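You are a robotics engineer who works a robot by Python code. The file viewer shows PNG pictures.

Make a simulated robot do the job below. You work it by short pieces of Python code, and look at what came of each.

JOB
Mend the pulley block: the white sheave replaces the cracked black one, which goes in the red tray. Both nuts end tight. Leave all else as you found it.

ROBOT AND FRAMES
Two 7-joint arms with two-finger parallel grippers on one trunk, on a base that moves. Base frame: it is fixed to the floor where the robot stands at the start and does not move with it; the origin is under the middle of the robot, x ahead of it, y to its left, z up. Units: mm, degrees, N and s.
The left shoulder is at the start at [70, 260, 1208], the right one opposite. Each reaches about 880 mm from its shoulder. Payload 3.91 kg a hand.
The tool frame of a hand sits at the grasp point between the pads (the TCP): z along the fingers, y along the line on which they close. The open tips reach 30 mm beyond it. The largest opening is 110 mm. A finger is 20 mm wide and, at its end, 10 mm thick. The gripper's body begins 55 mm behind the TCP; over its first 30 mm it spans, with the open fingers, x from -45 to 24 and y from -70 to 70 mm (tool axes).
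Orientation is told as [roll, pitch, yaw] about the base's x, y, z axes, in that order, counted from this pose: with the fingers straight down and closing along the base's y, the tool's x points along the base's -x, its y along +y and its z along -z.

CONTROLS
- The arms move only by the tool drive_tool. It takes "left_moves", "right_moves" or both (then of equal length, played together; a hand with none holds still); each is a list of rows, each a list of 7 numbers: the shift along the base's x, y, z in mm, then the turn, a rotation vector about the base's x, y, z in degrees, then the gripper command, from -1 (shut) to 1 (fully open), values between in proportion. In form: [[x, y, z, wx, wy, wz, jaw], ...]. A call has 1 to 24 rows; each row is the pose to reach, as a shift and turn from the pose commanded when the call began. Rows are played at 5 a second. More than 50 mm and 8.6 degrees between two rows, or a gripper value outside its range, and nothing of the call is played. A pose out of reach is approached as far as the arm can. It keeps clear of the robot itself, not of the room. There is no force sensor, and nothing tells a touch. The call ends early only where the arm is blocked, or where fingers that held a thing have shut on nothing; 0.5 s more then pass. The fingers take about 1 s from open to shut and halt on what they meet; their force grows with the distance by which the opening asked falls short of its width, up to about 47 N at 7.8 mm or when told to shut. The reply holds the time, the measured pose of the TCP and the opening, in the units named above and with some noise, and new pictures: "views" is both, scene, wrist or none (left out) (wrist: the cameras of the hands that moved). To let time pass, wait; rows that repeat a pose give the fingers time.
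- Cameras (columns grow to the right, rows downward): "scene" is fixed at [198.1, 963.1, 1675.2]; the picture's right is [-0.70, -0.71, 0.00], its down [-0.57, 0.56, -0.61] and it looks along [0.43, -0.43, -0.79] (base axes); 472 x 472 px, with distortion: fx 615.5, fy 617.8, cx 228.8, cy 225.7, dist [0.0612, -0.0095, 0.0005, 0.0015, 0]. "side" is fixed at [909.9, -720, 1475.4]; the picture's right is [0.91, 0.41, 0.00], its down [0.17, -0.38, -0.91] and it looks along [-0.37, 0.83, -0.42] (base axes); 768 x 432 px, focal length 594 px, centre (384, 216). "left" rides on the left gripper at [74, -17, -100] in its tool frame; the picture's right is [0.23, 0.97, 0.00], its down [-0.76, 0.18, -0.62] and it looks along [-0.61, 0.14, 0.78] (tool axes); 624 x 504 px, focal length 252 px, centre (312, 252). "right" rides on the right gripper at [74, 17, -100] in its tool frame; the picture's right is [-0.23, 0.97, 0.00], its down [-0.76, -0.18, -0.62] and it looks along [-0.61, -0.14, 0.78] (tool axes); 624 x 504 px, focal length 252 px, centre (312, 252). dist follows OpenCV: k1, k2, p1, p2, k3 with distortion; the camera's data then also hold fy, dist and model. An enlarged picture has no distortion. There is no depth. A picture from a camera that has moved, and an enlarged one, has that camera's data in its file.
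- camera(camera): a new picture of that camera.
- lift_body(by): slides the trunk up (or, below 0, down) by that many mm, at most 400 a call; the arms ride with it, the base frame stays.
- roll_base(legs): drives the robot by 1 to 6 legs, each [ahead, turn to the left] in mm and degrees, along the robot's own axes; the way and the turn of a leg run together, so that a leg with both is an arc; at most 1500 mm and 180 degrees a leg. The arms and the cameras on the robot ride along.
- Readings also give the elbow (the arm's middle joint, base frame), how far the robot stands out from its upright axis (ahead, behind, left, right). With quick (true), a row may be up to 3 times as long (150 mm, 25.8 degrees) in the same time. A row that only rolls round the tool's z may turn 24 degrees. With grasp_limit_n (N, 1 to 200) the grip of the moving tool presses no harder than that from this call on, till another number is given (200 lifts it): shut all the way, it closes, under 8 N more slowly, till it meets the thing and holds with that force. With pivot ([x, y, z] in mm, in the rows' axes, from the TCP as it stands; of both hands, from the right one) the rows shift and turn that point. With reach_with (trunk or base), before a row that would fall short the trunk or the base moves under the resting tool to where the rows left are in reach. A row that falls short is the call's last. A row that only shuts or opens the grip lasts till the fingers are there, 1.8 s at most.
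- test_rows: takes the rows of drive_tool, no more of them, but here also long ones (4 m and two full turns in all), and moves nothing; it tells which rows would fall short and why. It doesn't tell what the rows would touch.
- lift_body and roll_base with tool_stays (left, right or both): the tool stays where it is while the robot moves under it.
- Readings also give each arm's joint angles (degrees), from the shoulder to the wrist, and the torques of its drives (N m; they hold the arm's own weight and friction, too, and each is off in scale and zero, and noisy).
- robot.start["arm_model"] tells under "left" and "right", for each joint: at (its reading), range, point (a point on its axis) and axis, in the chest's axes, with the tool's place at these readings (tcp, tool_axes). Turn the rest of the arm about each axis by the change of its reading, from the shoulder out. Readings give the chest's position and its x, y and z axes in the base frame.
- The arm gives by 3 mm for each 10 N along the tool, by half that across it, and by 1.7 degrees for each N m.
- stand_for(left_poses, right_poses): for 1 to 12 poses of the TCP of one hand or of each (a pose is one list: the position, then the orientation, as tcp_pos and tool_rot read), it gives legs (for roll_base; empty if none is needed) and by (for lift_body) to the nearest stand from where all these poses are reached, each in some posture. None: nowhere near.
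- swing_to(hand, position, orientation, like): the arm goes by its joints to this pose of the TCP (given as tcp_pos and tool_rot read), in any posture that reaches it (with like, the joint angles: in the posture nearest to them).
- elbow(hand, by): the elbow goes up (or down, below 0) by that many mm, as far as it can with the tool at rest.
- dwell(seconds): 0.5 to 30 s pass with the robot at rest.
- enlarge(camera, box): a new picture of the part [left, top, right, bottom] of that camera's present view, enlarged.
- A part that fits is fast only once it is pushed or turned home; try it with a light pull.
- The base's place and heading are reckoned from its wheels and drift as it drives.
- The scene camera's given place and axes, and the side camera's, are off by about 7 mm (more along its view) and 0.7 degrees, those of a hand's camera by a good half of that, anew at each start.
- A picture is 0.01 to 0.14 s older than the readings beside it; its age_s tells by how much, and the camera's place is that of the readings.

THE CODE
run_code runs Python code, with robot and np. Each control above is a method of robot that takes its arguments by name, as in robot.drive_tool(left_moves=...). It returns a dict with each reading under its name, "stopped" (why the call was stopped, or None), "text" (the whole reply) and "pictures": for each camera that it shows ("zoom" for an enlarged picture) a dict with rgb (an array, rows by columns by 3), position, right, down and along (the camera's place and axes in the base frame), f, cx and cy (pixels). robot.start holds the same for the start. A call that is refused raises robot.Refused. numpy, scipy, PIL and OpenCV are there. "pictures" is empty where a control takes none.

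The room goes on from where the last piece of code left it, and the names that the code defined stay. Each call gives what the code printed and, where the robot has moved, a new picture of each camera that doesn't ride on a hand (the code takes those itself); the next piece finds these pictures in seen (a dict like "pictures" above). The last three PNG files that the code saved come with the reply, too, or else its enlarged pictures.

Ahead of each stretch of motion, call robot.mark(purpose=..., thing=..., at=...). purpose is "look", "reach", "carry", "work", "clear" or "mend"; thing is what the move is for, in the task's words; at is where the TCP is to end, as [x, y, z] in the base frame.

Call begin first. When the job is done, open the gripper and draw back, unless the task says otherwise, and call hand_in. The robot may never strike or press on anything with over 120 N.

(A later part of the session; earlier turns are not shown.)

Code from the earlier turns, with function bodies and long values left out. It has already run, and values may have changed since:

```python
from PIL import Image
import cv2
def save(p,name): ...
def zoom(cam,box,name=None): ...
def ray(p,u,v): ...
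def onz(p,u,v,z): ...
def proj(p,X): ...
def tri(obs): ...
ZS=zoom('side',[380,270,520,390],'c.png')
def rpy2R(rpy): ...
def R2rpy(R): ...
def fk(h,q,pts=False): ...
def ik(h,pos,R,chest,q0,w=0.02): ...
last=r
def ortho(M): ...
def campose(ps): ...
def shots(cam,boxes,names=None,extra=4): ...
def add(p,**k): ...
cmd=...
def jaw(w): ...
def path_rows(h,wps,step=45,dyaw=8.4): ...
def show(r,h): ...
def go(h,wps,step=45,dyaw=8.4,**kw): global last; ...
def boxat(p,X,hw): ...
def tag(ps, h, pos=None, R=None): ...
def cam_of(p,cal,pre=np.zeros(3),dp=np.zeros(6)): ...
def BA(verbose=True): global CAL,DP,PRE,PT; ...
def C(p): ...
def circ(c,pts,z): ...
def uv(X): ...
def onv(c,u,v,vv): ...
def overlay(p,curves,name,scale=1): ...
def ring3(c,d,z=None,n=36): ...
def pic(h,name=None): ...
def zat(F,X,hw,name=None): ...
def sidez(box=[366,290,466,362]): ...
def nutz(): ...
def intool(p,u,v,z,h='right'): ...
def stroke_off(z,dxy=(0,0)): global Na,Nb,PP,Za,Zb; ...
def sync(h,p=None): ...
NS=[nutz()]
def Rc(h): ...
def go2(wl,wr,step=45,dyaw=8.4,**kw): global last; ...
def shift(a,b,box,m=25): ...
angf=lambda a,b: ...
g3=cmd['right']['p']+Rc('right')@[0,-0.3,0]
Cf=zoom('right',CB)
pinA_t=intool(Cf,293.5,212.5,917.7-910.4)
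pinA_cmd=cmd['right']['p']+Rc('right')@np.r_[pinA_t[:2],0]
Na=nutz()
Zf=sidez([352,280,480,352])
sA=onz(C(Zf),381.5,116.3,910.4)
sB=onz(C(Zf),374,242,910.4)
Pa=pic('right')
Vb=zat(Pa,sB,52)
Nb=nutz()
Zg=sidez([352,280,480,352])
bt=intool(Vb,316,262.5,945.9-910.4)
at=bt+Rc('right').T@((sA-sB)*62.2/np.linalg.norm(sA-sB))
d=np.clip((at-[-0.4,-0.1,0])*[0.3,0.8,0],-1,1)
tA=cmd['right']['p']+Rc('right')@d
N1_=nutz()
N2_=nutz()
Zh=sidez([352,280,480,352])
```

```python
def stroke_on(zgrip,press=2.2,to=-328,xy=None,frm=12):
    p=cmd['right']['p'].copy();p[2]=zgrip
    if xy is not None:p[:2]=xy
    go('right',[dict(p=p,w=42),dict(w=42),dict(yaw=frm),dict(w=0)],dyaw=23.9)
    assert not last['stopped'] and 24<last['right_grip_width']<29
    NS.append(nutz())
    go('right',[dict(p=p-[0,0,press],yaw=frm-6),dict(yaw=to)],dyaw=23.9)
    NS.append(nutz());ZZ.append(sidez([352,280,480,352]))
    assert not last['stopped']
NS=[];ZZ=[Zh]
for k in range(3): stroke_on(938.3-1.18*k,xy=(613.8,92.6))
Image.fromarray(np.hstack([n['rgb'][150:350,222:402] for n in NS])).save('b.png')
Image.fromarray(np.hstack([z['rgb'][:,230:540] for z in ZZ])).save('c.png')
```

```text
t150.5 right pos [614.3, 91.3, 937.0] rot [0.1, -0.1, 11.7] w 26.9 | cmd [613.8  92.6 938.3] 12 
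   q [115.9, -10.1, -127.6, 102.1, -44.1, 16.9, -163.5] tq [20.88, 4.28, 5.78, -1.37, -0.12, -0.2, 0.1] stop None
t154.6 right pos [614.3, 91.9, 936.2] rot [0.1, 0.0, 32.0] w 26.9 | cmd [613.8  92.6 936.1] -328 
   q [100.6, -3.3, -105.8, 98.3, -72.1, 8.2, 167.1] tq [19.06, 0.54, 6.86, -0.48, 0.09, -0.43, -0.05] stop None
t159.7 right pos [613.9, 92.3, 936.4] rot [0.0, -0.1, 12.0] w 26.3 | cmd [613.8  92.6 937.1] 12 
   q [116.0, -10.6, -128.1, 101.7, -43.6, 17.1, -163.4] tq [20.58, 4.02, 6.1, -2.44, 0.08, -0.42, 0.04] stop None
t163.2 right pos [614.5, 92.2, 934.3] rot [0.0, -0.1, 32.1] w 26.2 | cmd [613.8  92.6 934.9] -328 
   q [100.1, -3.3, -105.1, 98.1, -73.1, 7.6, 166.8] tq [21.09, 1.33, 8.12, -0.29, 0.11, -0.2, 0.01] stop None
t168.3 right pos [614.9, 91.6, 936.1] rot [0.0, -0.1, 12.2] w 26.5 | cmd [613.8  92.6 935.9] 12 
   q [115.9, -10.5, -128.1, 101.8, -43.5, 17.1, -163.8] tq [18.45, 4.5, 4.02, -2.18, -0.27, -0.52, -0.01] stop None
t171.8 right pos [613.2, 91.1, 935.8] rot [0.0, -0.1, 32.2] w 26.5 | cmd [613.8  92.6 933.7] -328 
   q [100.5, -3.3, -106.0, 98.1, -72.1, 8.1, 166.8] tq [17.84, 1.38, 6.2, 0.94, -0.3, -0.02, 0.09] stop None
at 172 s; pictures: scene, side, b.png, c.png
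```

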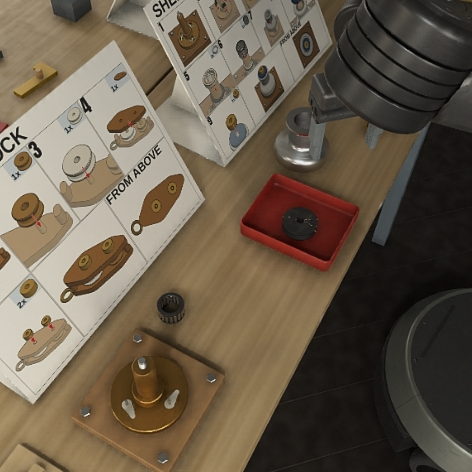

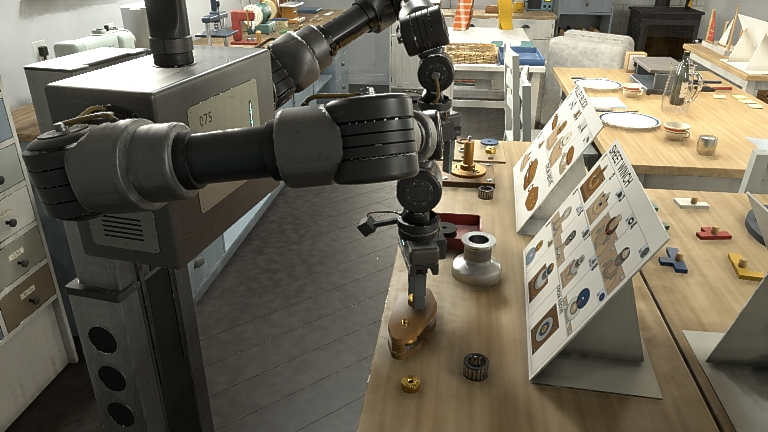

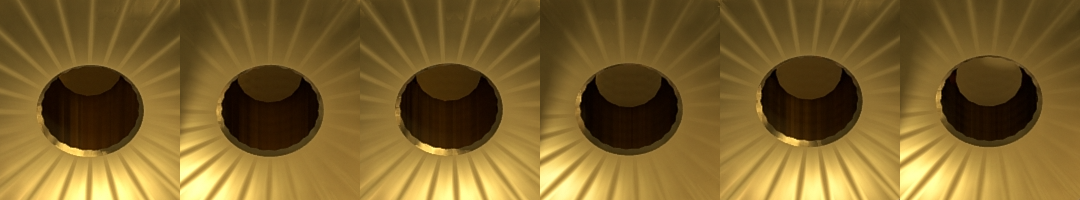

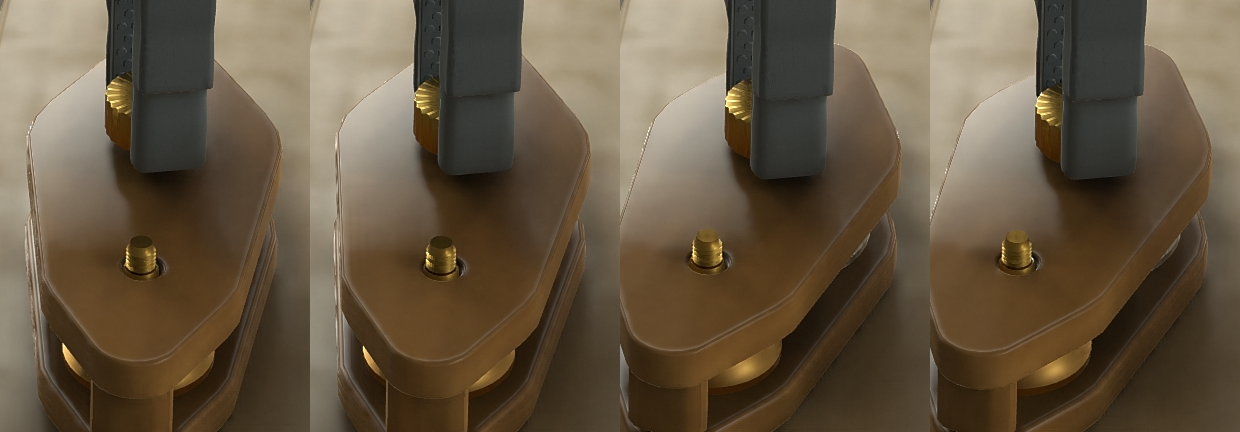

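```python
sB2=onz(C(ZZ[-1]),317,236,910.4);a_now=angf(np.array([614,91.7,0]),sB2);print(sB2,a_now)
back=(-74.3+4)-a_now;print(back)
robot.mark(purpose='mend',thing='pulley block',at=[613.8,92.6,935.5])
p=cmd['right']['p'].copy()
r=go('right',[dict(p=[p[0],p[1],939],n=2),dict(yaw=-328+back,n=4),dict(p=[p[0],p[1],935.3],n=2)])
Zi=sidez([352,280,480,352]);Nc=nutz()
Image.fromarray(np.hstack([NS[-1]['rgb'],Nc['rgb']])).save('a.png')
Image.fromarray(np.vstack([ZZ[-1]['rgb'],Zi['rgb']])).save('c.png')
```

```text
[618.0427633   29.84850053 910.4       ] -86.26032909793463
15.960329097934633
t173.7 right pos [613.5, 91.4, 935.8] rot [0.0, 0.0, 47.7] w 26.5 | cmd [613.8  92.6 935.3] -312.0 
   q [101.3, -3.6, -107.1, 98.1, -70.8, 8.7, 151.6] tq [19.93, 0.88, 6.63, 0.03, -0.36, 0.33, 0.0] stop None
at 174 s; pictures: scene, side, a.png, c.png
```

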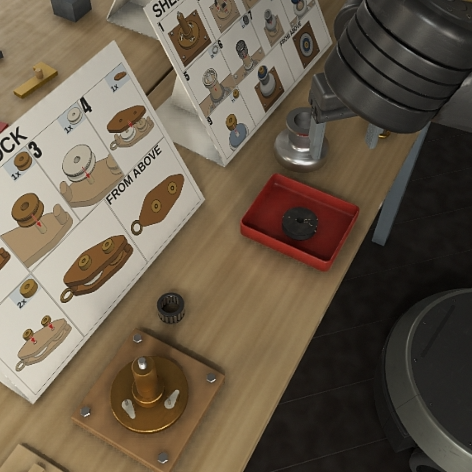

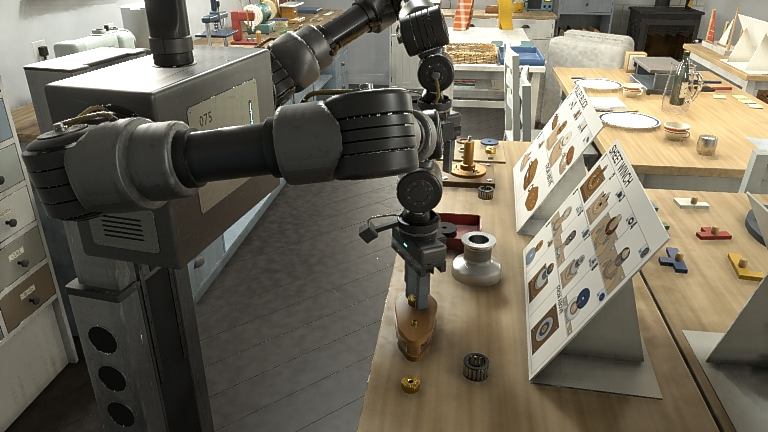

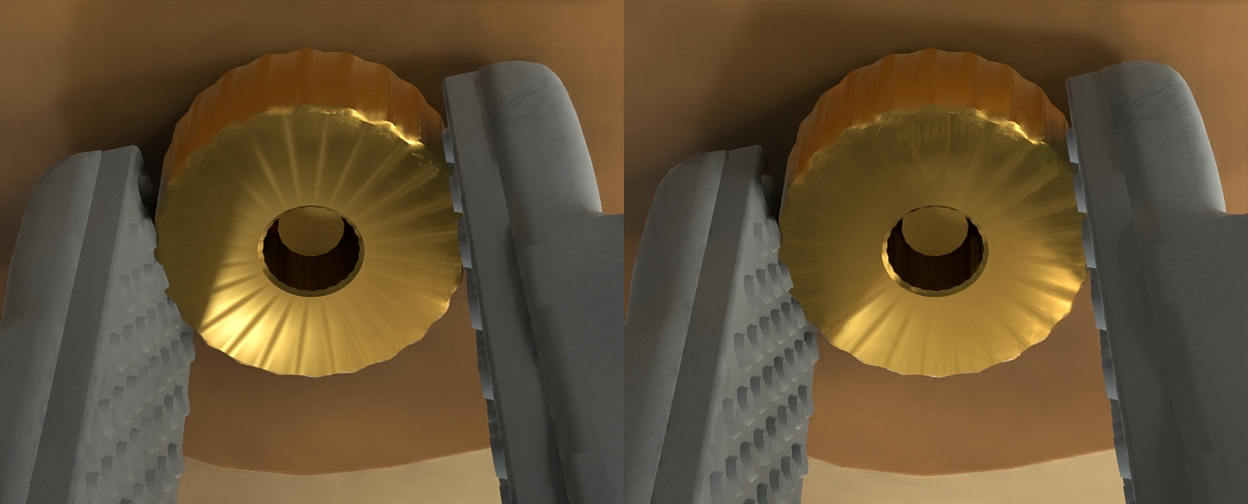

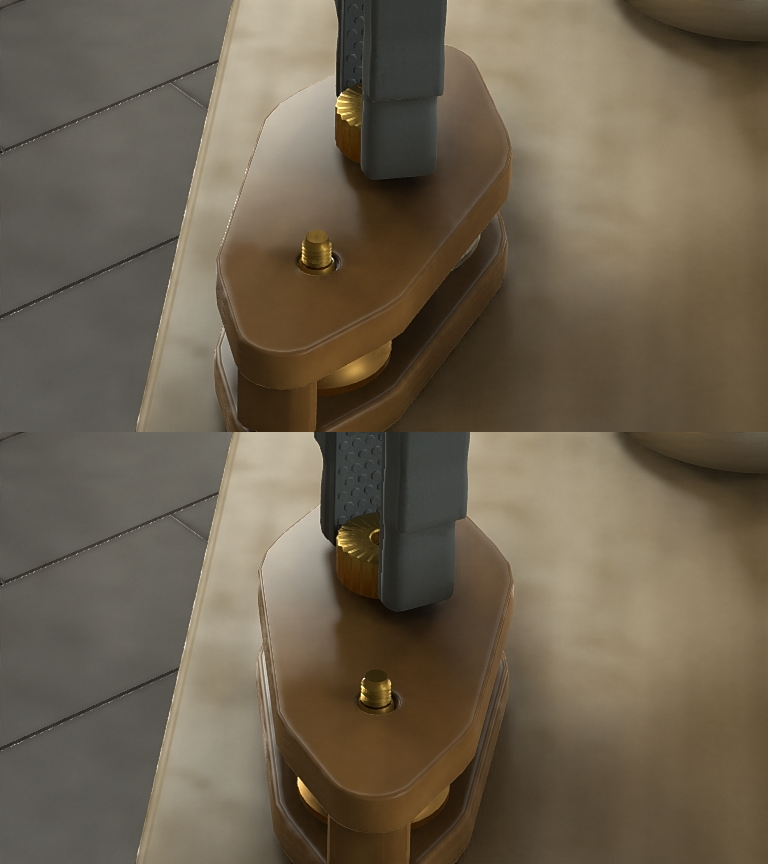

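```python
robot.mark(purpose='work',thing='second nut',at=[613.8,92.6,934])
NS=[];ZZ=[Zi]
p=cmd['right']['p'].copy()
go('right',[dict(w=42),dict(yaw=-97),dict(w=0)],dyaw=23.9)
NS.append(nutz());ZZ.append(sidez([352,280,480,352]))
go('right',[dict(p=p-[0,0,5.5]),dict(yaw=-182,n=5)])
NS.append(nutz());ZZ.append(sidez([352,280,480,352]))
BOX=(300,335,440,410)
print(shift(ZZ[-2],ZZ[-1],BOX,60))
for k in range(5):
    go('right',[dict(yaw=cmd['right']['yaw']-12,n=2)])
    NS.append(nutz());ZZ.append(sidez([352,280,480,352]))
    d,q=shift(ZZ[-2],ZZ[-1],BOX,60);print('block shift',d,q)
    if abs(d[0])>5 or q<0.8 or abs(last['right_joint torques'][6])>0.35: break
Image.fromarray(np.hstack([n['rgb'][40:400,212:412] for n in NS])).save('b.png')
Image.fromarray(np.hstack([z['rgb'][:,230:540] for z in ZZ[-4:]])).save('c.png')
```

```text
t177.2 right pos [615.1, 91.5, 935.7] rot [-0.1, 0.0, -96.9] w 26.6 | cmd [613.8  92.6 935.3] -97 
   q [112.9, -8.7, -124.1, 100.9, -49.2, 15.8, -56.9] tq [20.3, 2.89, 5.93, -1.38, 0.04, -0.43, 0.08] stop None
t178.9 right pos [614.9, 91.6, 935.3] rot [-0.1, 0.1, 178.0] w 26.6 | cmd [613.8  92.6 929.8] -182 
   q [105.8, -5.1, -113.7, 99.3, -62.8, 11.6, 23.7] tq [15.19, 1.21, 5.01, -0.3, 0.28, -0.37, 0.1] stop None
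(array([-0.06667799,  0.04066491]), 0.9930123090744019)
t179.6 right pos [614.8, 91.7, 935.3] rot [-0.1, 0.2, 166.4] w 26.6 | cmd [613.8  92.6 929.8] -194 
   q [104.7, -4.7, -112.1, 99.1, -64.8, 10.8, 34.7] tq [15.59, 1.12, 5.11, -0.46, 0.25, -0.51, 0.18] stop None
block shift [-0.00233755  0.00737436] 0.9977251887321472
t180.3 right pos [614.3, 91.6, 934.3] rot [-0.1, 0.4, 154.6] w 26.6 | cmd [613.8  92.6 929.8] -206 
   q [103.7, -4.5, -110.6, 98.9, -66.8, 9.9, 46.1] tq [15.37, 1.23, 5.29, 0.2, 0.29, -0.33, 0.31] stop None
block shift [-0.0678582   0.02297301] 0.9949426054954529
t181.0 right pos [613.9, 91.4, 933.7] rot [0.0, 0.1, 142.4] w 26.4 | cmd [613.8  92.6 929.8] -218 
   q [102.4, -4.1, -109.1, 98.4, -68.6, 9.3, 57.5] tq [16.76, 1.07, 5.5, -0.18, -0.06, -0.28, 0.17] stop None
block shift [-0.13344812  0.0391824 ] 0.9925002455711365
t181.7 right pos [614.3, 91.1, 933.4] rot [-0.1, 0.2, 130.5] w 25.9 | cmd [613.8  92.6 929.8] -230 
   q [101.4, -3.8, -107.6, 98.2, -70.4, 8.5, 69.0] tq [17.7, 0.97, 6.08, -0.31, 0.09, -0.42, 0.36] stop None
block shift [-39.30792347   0.06675953] 0.6455262899398804
at 182 s; pictures: scene, side, b.png, c.png
```

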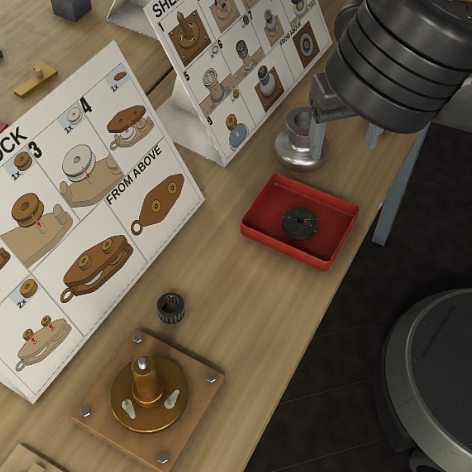

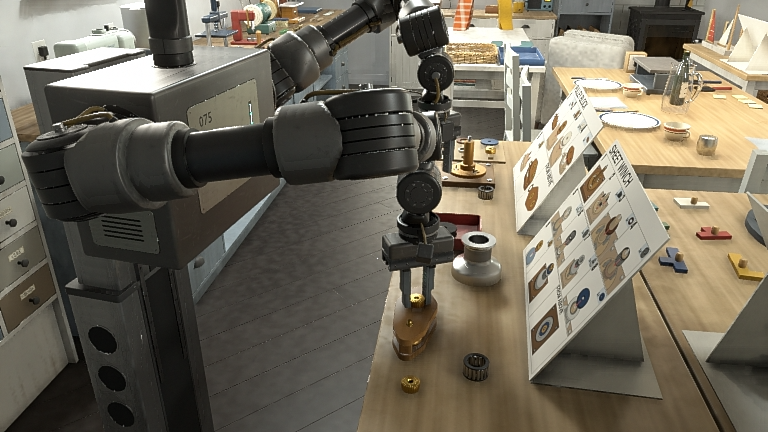

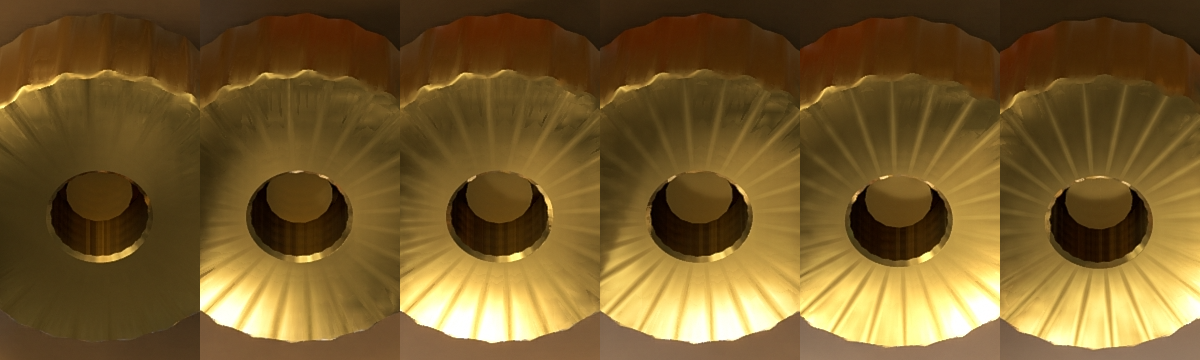

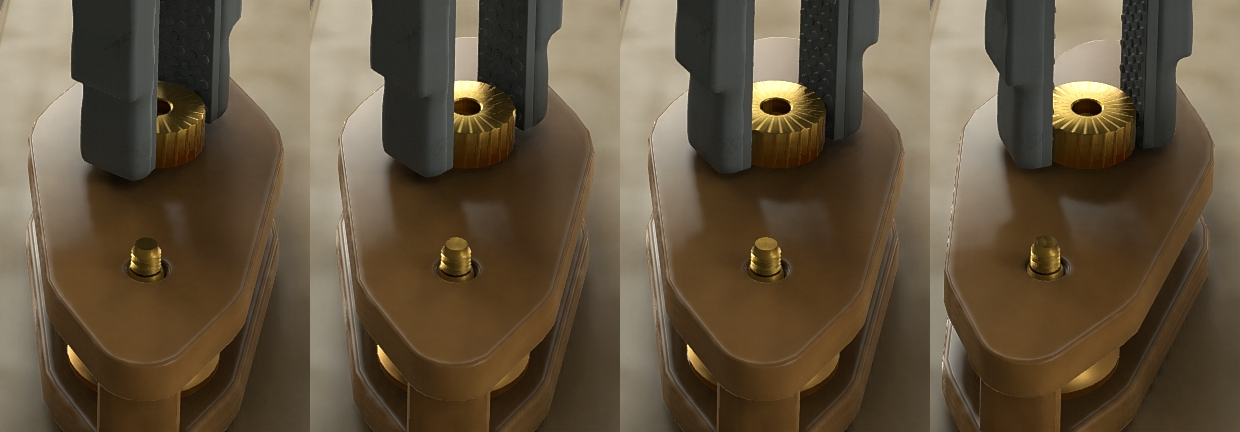

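```python
NA_tight=NS[-1];ZA_tight=ZZ[-1]
robot.mark(purpose='clear',thing='second nut',at=[613.8,92.6,955])
go('right',[dict(p=[613.8,92.6,934]),dict(w=42)])
robot.mark(purpose='reach',thing='first nut',at=[665.4,-64.3,892.5])
r=go('right',[dict(p=[613.8,92.6,955],yaw=-222),dict(p=[622,66,966],yaw=-205.5),dict(p=[657,-40,958],yaw=-156),dict(p=[665,-63,928],yaw=-131),dict(p=[665.4,-64.3,903],yaw=-115),dict(p=[665.4,-64.3,892.8],n=2)])
Nd=nutz();print(intool(Nd,312,260,20.3))
Zj=sidez([352,280,480,352]);save(Zj,'b.png');save(Nd,'a.png');Pq=pic('right','c.png')
```

```text
t182.6 right pos [614.1, 91.7, 934.1] rot [-0.1, 0.2, 130.0] w 42.1 | cmd [613.8  92.6 934. ] -230 
   q [101.4, -3.6, -107.4, 98.6, -70.6, 8.4, 69.8] tq [20.41, 1.19, 7.39, -0.51, -0.01, -0.24, 0.06] stop None
t186.2 right pos [666.5, -64.3, 891.4] rot [-0.1, -0.2, -115.2] w 42.1 | cmd [665.4 -64.3 892.8] -115 
   q [105.3, 15.4, -126.1, 109.1, -55.3, 4.3, -56.8] tq [21.2, -0.36, 6.41, -0.06, 0.04, -0.35, 0.09] stop None
[-0.41109767 -0.03830551 20.3       ]
tcp by cam [665.  -67.3 892.3] [  -0.21   -0.13 -115.15]
at 186 s; pictures: scene, side, b.png, a.png, c.png
```

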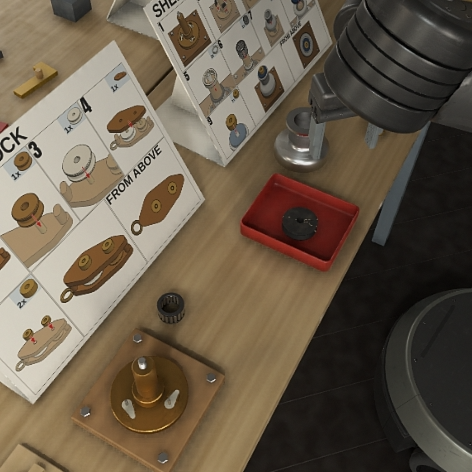

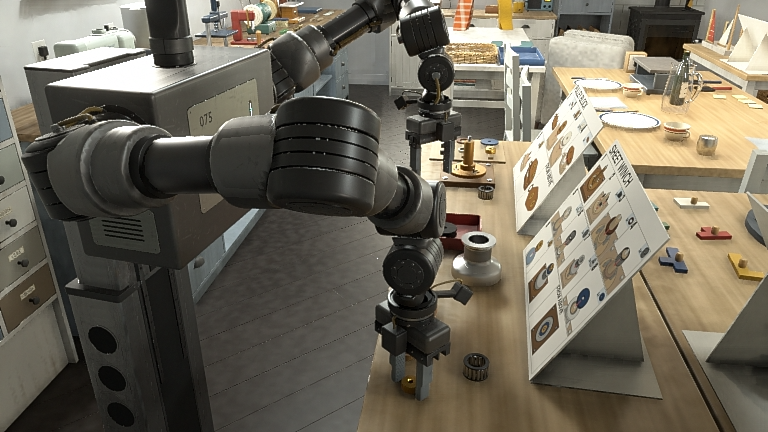

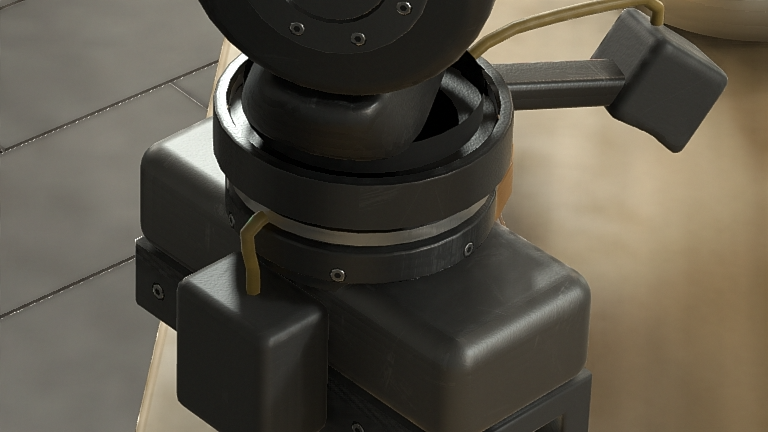

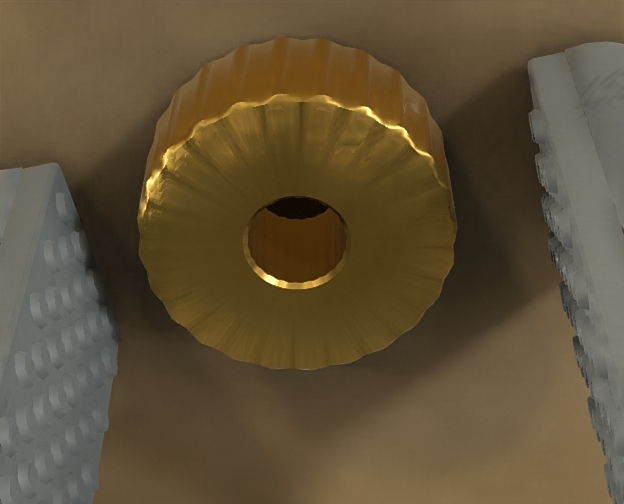

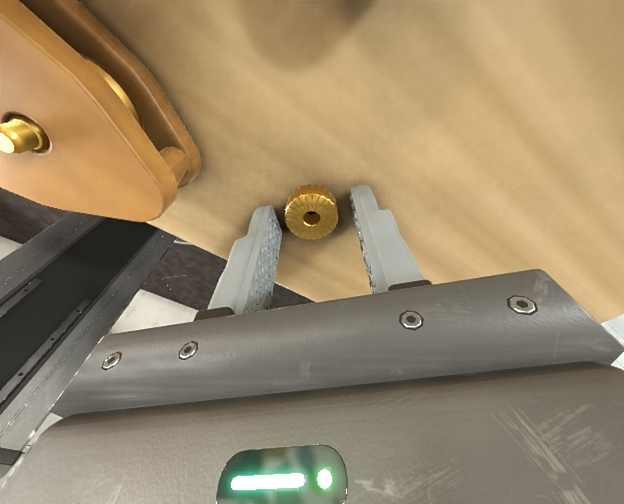

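```python
nt=intool(Nd,297,243,20.3);print(nt)
p=cmd['right']['p']+Rc('right')@[nt[0],nt[1],0]
go('right',[dict(p=p,w=34),dict(w=0)])
Ne=nutz()
sB=onz(C(ZA_tight),345,242,910.4);sA=onz(C(ZA_tight),385.5,106.5,914.1);print(sA,sB,np.linalg.norm((sA-sB)[:2]),angf(sA,sB))
tB=sB+[0.3,0.6,0]
robot.mark(purpose='carry',thing='first nut',at=[tB[0],tB[1],938])
r=go('right',[dict(p=[p[0],p[1],918],yaw=-90),dict(p=[660,-52,948],yaw=-57),dict(p=[644,-14,960],yaw=-24),dict(p=[tB[0]+3,tB[1]-8,958],yaw=0),dict(p=[tB[0],tB[1],953],yaw=7),dict(p=[tB[0],tB[1],947],n=2)])
Pa=pic('right');Vb=zat(Pa,sA,52);Nb=nutz();Zg=sidez([352,280,480,352])
Image.fromarray(np.hstack([Vb['rgb'],Nb['rgb']])).save('a.png');print(proj(C(Vb),sA))
Image.fromarray(cv2.resize(np.hstack([ZA_tight['rgb'][30:330,250:470],Zg['rgb'][30:330,250:470]]),None,fx=3,fy=3,interpolation=cv2.INTER_CUBIC)).save('b.png')
```

```text
[ 1.61396176 -0.94173868 20.3       ]
t187.2 right pos [666.0, -64.9, 891.1] rot [-0.1, -0.2, -115.2] w 26.5 | cmd [665.2 -62.4 892.8] -115 
   q [105.2, 15.1, -125.9, 108.8, -55.4, 4.5, -56.6] tq [21.13, 0.5, 6.67, -0.03, 0.11, -0.3, 0.02] stop None
[614.22508547  91.96919315 914.1       ] [626.01115696  30.34013147 910.4       ] 62.74593791693659 -79.17336083893723
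t191.1 right pos [625.9, 30.2, 947.2] rot [0.0, 0.1, 7.0] w 26.5 | cmd [626.3  30.9 947. ] 7 
   q [117.0, -1.1, -128.2, 109.2, -45.8, 14.4, -162.6] tq [20.47, 3.02, 5.81, -1.04, 0.02, -0.29, 0.08] stop None
tcp by cam [626.1  31.3 946.9] [-0.01  0.13  6.99]
[313.59091431 254.02122902]
at 191 s; pictures: scene, side, a.png, b.png
```

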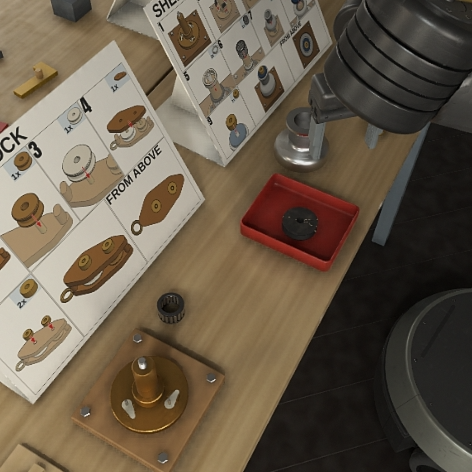

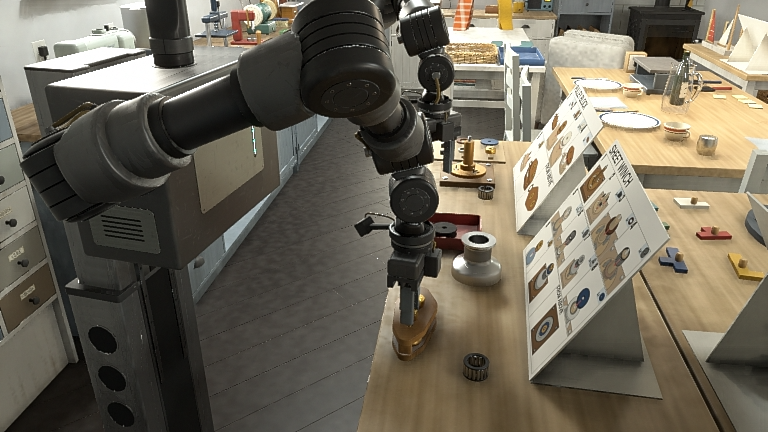

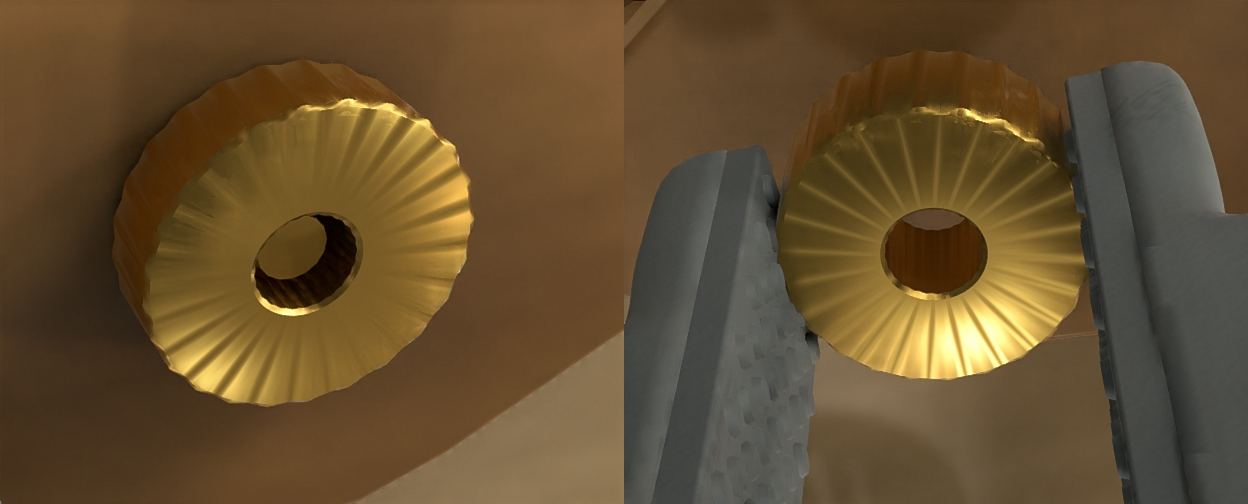

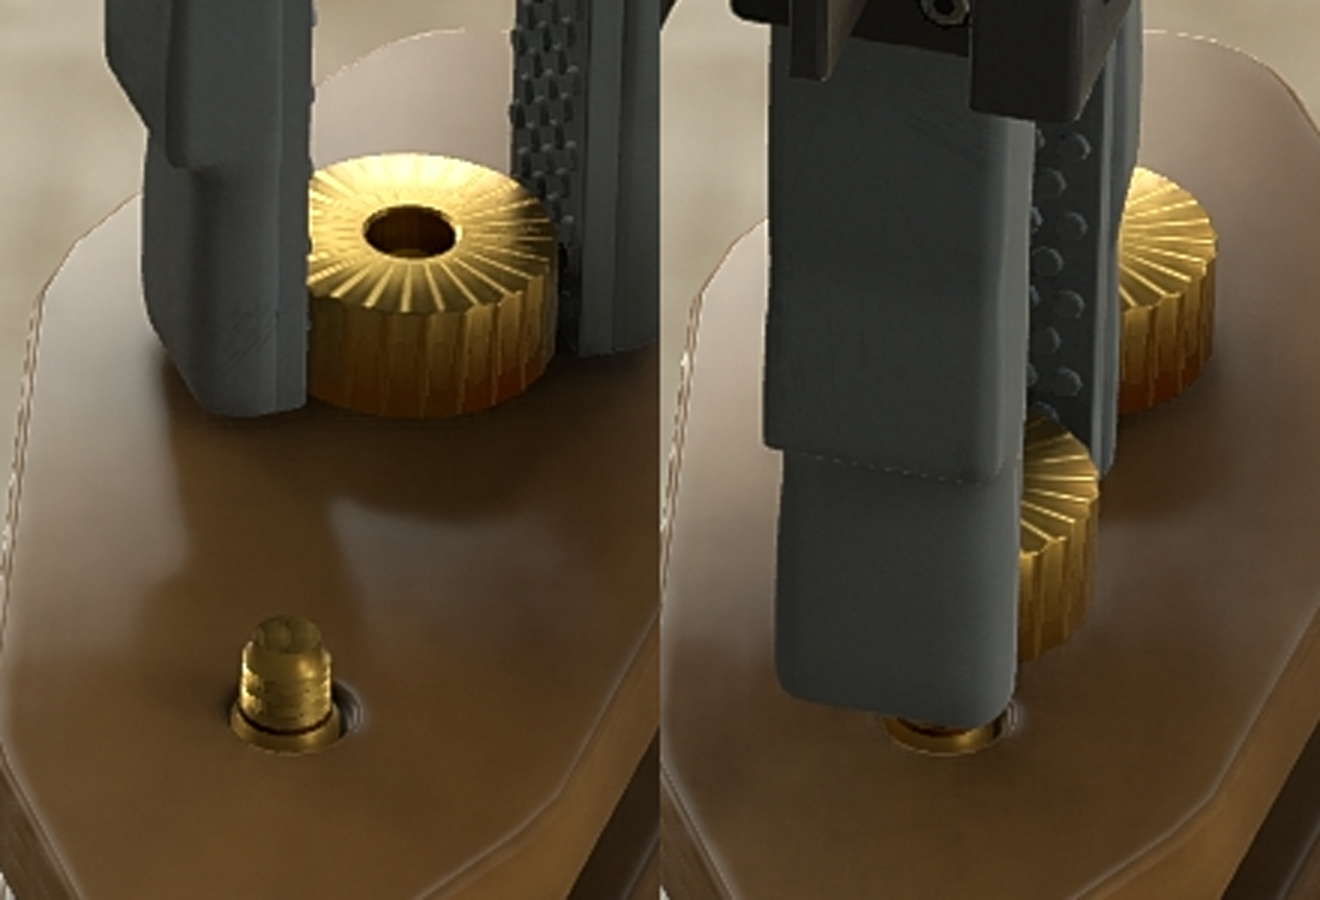

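```python
at=intool(Vb,307,264,947-914.1);v=(sB-sA)*[1,1,0];bt=at+Rc('right').T@(v*62.2/np.linalg.norm(v));nt=intool(Nb,310,254,20.3);print('pin B in tool',bt,'nut',nt)
d=np.clip((bt-nt)*[0.4,0.8,0],-1,1);tB=cmd['right']['p']+Rc('right')@d;print(tB)
r=go('right',[dict(p=[tB[0],tB[1],944]),dict(p=[tB[0],tB[1],936],n=3)])
N1_=nutz()
robot.mark(purpose='work',thing='first nut',at=[tB[0],tB[1],934])
if last['right_tcp_pos'][2]<941.3:
    r=go('right',[dict(yaw=-60,n=4),dict(yaw=-330)],dyaw=23.9)
N2_=nutz();Zh=sidez([352,280,480,352])
Image.fromarray(np.hstack([N1_['rgb'],N2_['rgb']])).save('a.png')
Image.fromarray(np.vstack([Zg['rgb'],Zh['rgb']])).save('c.png')
```

```text
pin B in tool [-0.60987647 -0.47187534 32.9       ] nut [ 0.24044446 -0.07212597 20.3       ]
[626.68772382  30.66416693 947.        ]
t192.1 right pos [626.2, 29.9, 939.1] rot [0.0, 0.1, 6.9] w 26.5 | cmd [626.7  30.7 936. ] 7 
   q [115.9, -1.3, -128.7, 108.7, -45.7, 13.5, -162.9] tq [17.52, 1.96, 4.74, -1.01, 0.2, -0.47, -0.02] stop None
t195.8 right pos [627.8, 29.2, 938.1] rot [0.1, -0.2, 30.2] w 26.2 | cmd [626.7  30.7 936. ] -330 
   q [101.5, 5.9, -107.3, 106.6, -71.3, 6.2, 167.7] tq [18.04, 0.68, 6.36, 0.39, 0.22, 0.13, 0.03] stop None
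at 196 s; pictures: scene, side, a.png, c.png
```

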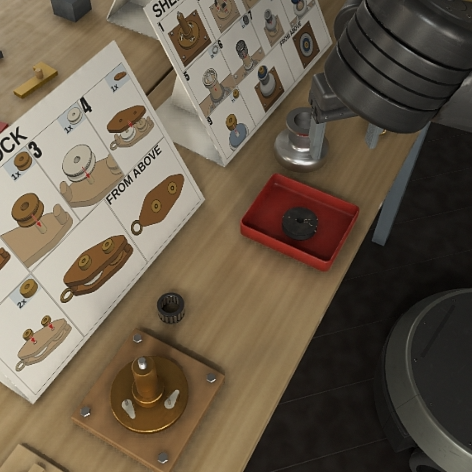

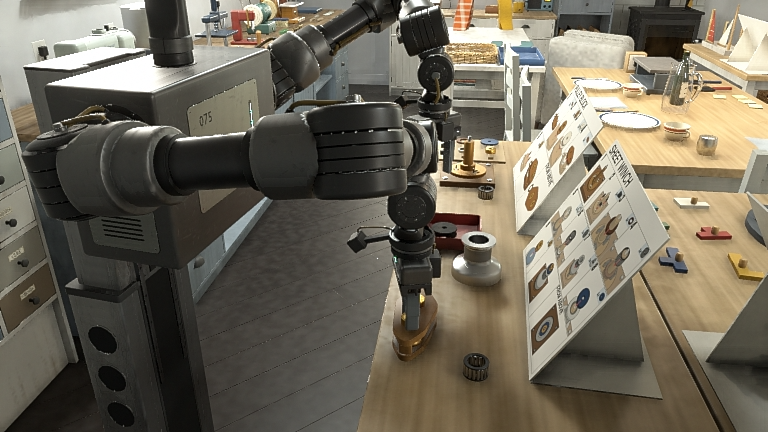

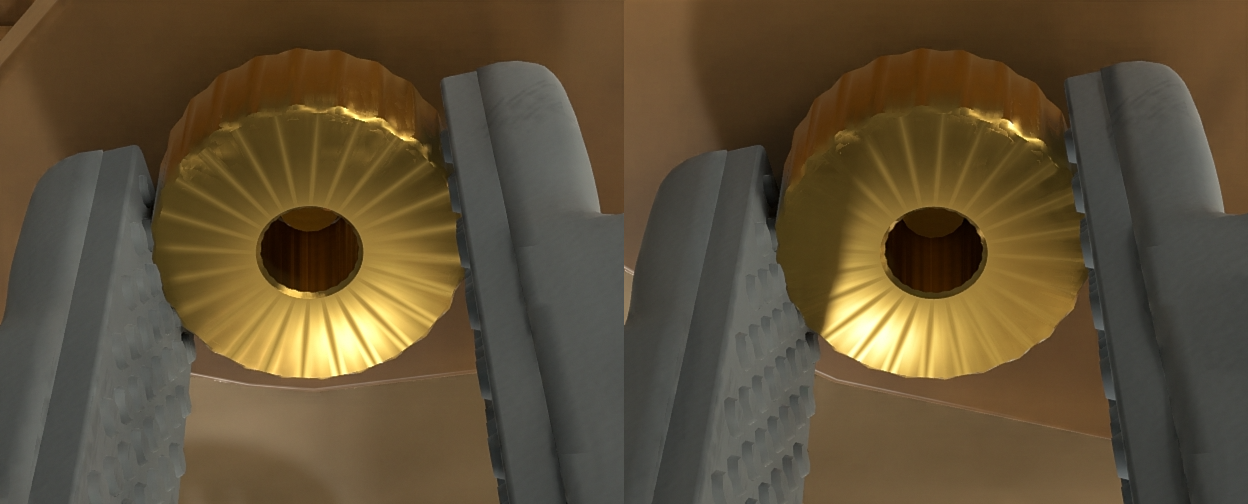

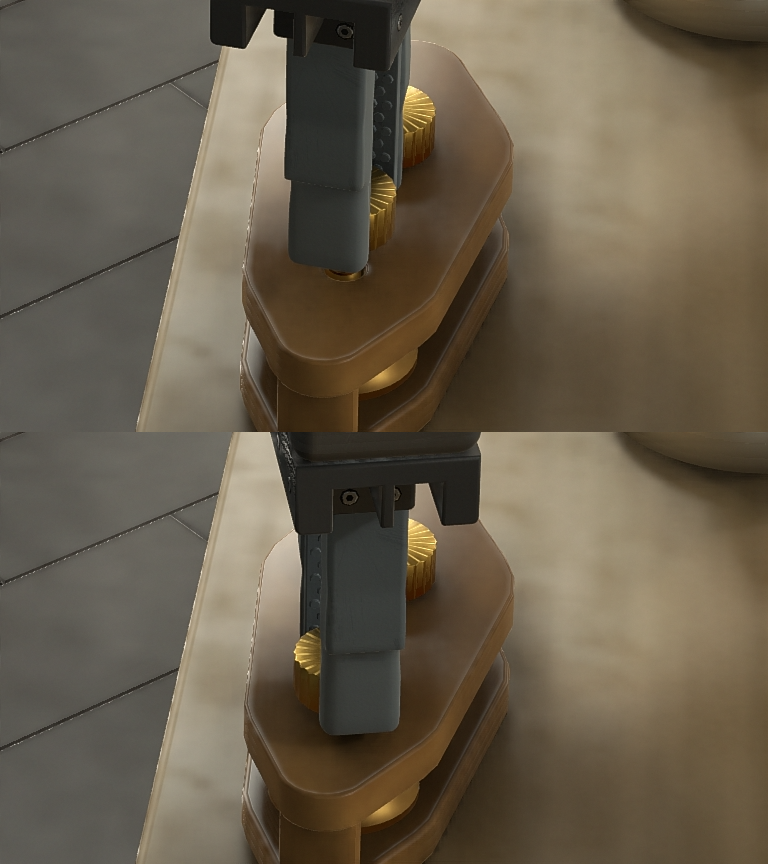

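```python
NS=[];ZZ=[Zh];BOX=(250,340,380,420)
for k in range(3):
    stroke_on(938.2-1.18*k,press=3.4,to=-330,frm=7,xy=(626.9,30.6))
    d,q=shift(ZZ[-2],ZZ[-1],BOX,40);print('block shift',d,q)
    if abs(d[0])>8 or q<0.8: break
Image.fromarray(np.hstack([n['rgb'][150:350,222:402] for n in NS])).save('b.png')
Image.fromarray(np.hstack([z['rgb'][:,230:540] for z in ZZ])).save('c.png')
```

```text
t200.1 right pos [628.0, 29.8, 937.2] rot [-0.1, -0.1, 7.0] w 26.2 | cmd [626.9  30.6 938.2] 7 
   q [116.8, -2.2, -130.5, 108.9, -43.5, 13.5, -162.3] tq [19.43, 3.14, 5.62, -1.22, 0.2, -0.53, 0.11] stop None
t203.6 right pos [629.5, 30.7, 936.0] rot [-0.2, -0.2, 30.3] w 26.1 | cmd [626.9  30.6 934.8] -330 
   q [100.2, 6.0, -105.8, 105.7, -73.2, 5.6, 166.9] tq [16.8, 0.13, 6.06, 1.38, 0.35, 0.22, 0.1] stop None
block shift [5.72884193 0.23726216] 0.9745587110519409
t208.1 right pos [628.3, 29.1, 936.5] rot [0.0, 0.2, 6.9] w 26.5 | cmd [626.9  30.6 937. ] 7 
   q [115.9, -1.7, -129.5, 108.7, -44.7, 13.2, -162.7] tq [20.43, 1.96, 5.43, -1.37, 0.05, -0.3, -0.01] stop None
t211.5 right pos [628.7, 29.9, 934.2] rot [-0.1, 0.2, 30.2] w 26.7 | cmd [626.9  30.6 933.6] -330 
   q [101.7, 5.5, -108.0, 106.1, -70.8, 6.8, 167.4] tq [18.03, 0.15, 5.94, -0.42, 0.08, -0.66, 0.07] stop None
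block shift [-0.6191403  -0.20472473] 0.974108874797821
t216.2 right pos [628.5, 28.8, 935.3] rot [-0.1, -0.1, 7.2] w 26.8 | cmd [626.9  30.6 935.8] 7 
   q [117.5, -3.0, -132.2, 109.1, -41.4, 13.5, -162.0] tq [19.72, 2.59, 4.92, -1.46, -0.25, -0.29, 0.05] stop None
t219.7 right pos [627.9, 29.9, 935.0] rot [0.1, 0.1, 30.3] w 26.8 | cmd [626.9  30.6 932.4] -330 
   q [100.5, 6.0, -106.3, 105.9, -72.6, 6.0, 166.9] tq [17.3, 0.25, 6.46, 0.17, 0.36, -0.28, 0.1] stop None
block shift [-0.3140288   0.55305961] 0.9689998030662537
at 220 s; pictures: scene, side, b.png, c.png
```

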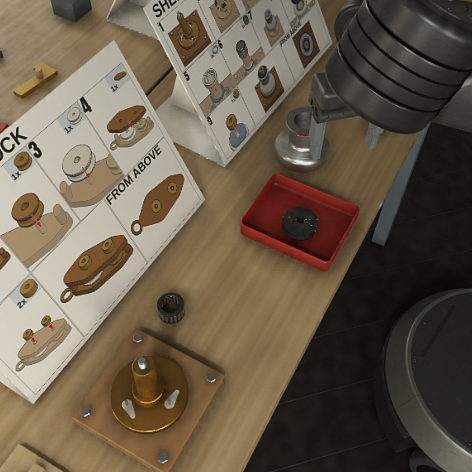

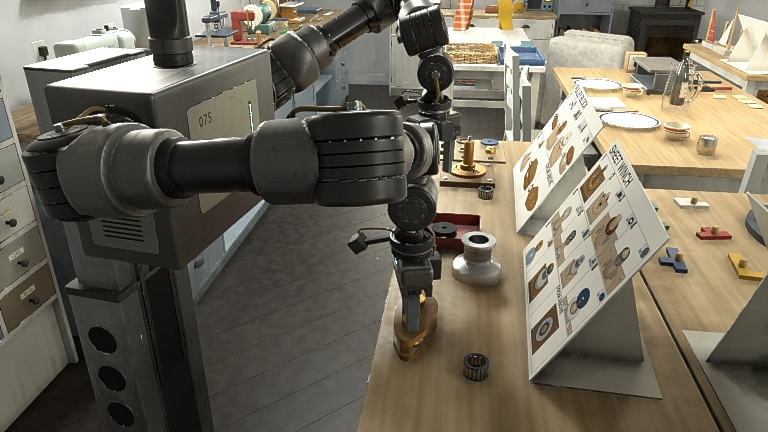

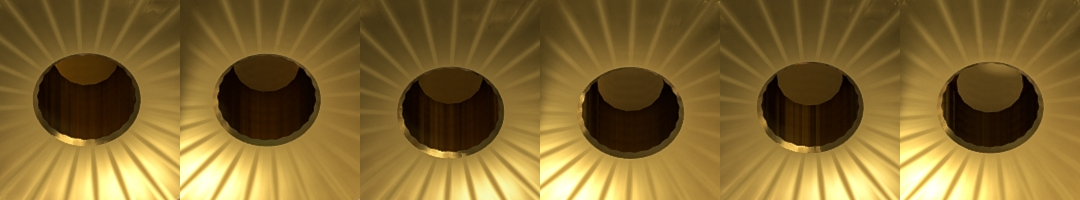

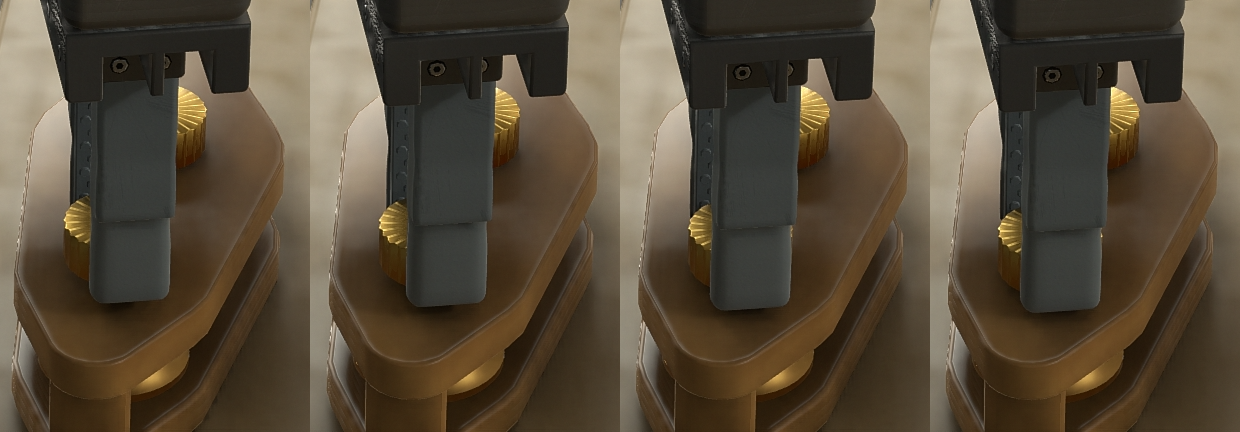

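```python
NS=[];p=np.array([626.9,30.6,935.6])
go('right',[dict(p=p,w=42),dict(w=42),dict(yaw=-187),dict(w=0)],dyaw=23.9)
NS.append(nutz());ZZ=[sidez([352,280,480,352])]
go('right',[dict(p=p-[0,0,5.7],yaw=-191),dict(yaw=-275,n=5),dict(yaw=-299,n=3)])
NS.append(nutz());ZZ.append(sidez([352,280,480,352]))
BOX2=(470,180,525,330)
for k in range(3):
    d,q=shift(ZZ[-2],ZZ[-1],BOX2,50);print('block shift',d,q)
    if abs(d[0])>5 or q<0.8 or abs(last['right_joint torques'][6])>0.38: break
    go('right',[dict(yaw=cmd['right']['yaw']-7,n=2)])
    NS.append(nutz());ZZ.append(sidez([352,280,480,352]))
Image.fromarray(np.hstack([n['rgb'][40:400,212:412] for n in NS+[NA_tight]])).save('b.png')
Image.fromarray(np.hstack([z['rgb'][:,230:550] for z in ZZ[-4:]])).save('c.png')
```

```text
t222.4 right pos [628.3, 30.1, 935.2] rot [0.3, 0.1, 173.0] w 26.5 | cmd [626.9  30.6 935.6] -187 
   q [109.4, 2.3, -119.7, 107.5, -57.4, 10.4, 27.8] tq [20.46, 1.21, 6.45, -0.74, -0.16, -0.23, 0.1] stop None
t224.6 right pos [628.2, 29.9, 934.0] rot [0.1, -0.2, 61.5] w 26.0 | cmd [626.9  30.6 929.9] -299 
   q [102.3, 5.6, -109.3, 106.6, -69.1, 6.6, 136.3] tq [16.68, 0.35, 5.55, 0.5, 0.17, -0.26, 0.34] stop None
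block shift [-0.03852991 -0.1496045 ] 0.995564877986908
t225.3 right pos [628.1, 30.2, 933.9] rot [0.0, -0.3, 54.6] w 26.0 | cmd [626.9  30.6 929.9] -306 
   q [101.7, 5.7, -108.5, 106.5, -70.1, 6.1, 143.3] tq [16.63, 0.16, 5.46, 0.43, -0.02, -0.21, 0.37] stop None
block shift [13.85648817 -5.32685611] 0.9195390939712524
at 225 s; pictures: scene, side, b.png, c.png
```

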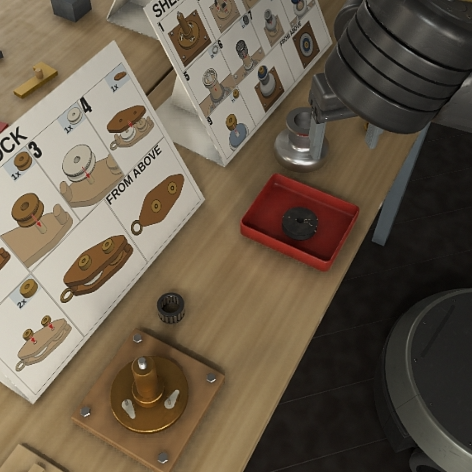

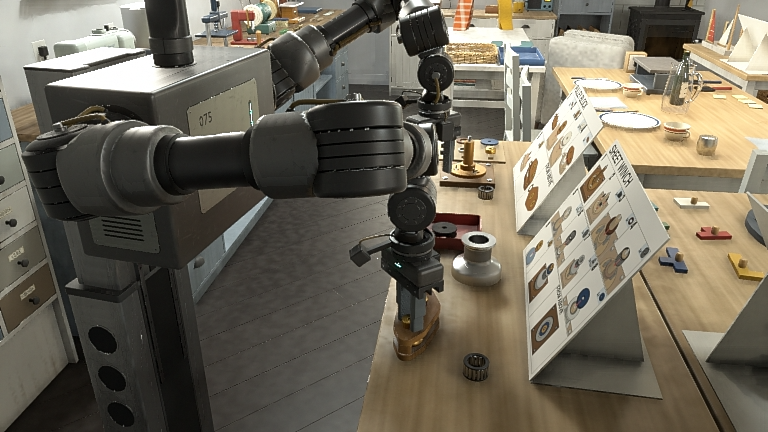

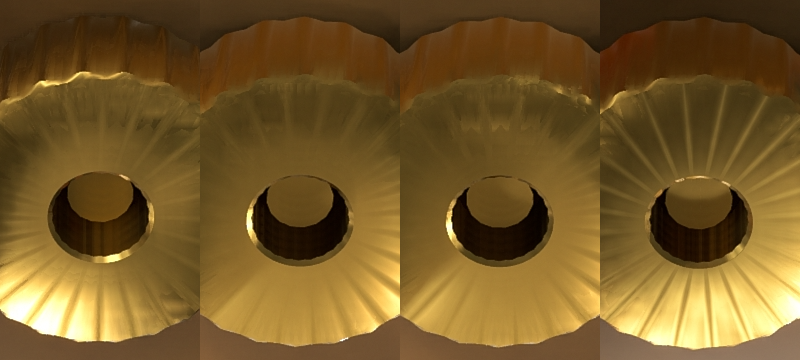

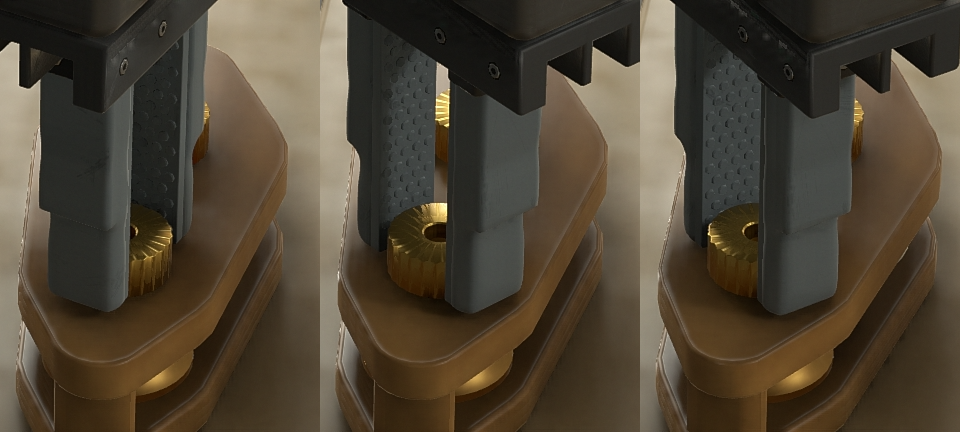

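```python
robot.mark(purpose='clear',thing='pulley block',at=[570,-10,1090])
go('right',[dict(p=[626.9,30.6,934.2]),dict(w=50),dict(p=[626.9,30.6,960]),dict(p=[620,25,1000],w=110),dict(p=[570,-10,1090],yaw=-300)])
Pf=pic('right');Vf=zat(Pf,[624,66,895],70,'a.png')
Zend=zoom('side',[380,270,520,390]);Zend['st']=dict(h='side')
Image.fromarray(np.vstack([ZS['rgb'],Zend['rgb']])).save('b.png')
Lf=pic('left','c.png')
```

```text
t227.5 right pos [571.7, -12.9, 1088.5] rot [-0.3, 0.1, 60.0] w 109.9 | cmd [ 570.  -10. 1090.] -300 
   q [122.3, 13.1, -98.8, 124.0, -71.0, 25.1, 150.4] tq [16.87, 0.8, 6.65, -2.36, -0.07, -0.2, 0.09] stop None
tcp by cam [ 571.7  -12.3 1088.2] [-0.26  0.08 60.24]
tcp by cam [ 535.7  382.5 1051.4] [ -0.36  -0.18 -30.07]
at 228 s; pictures: scene, side, a.png, b.png, c.png
```

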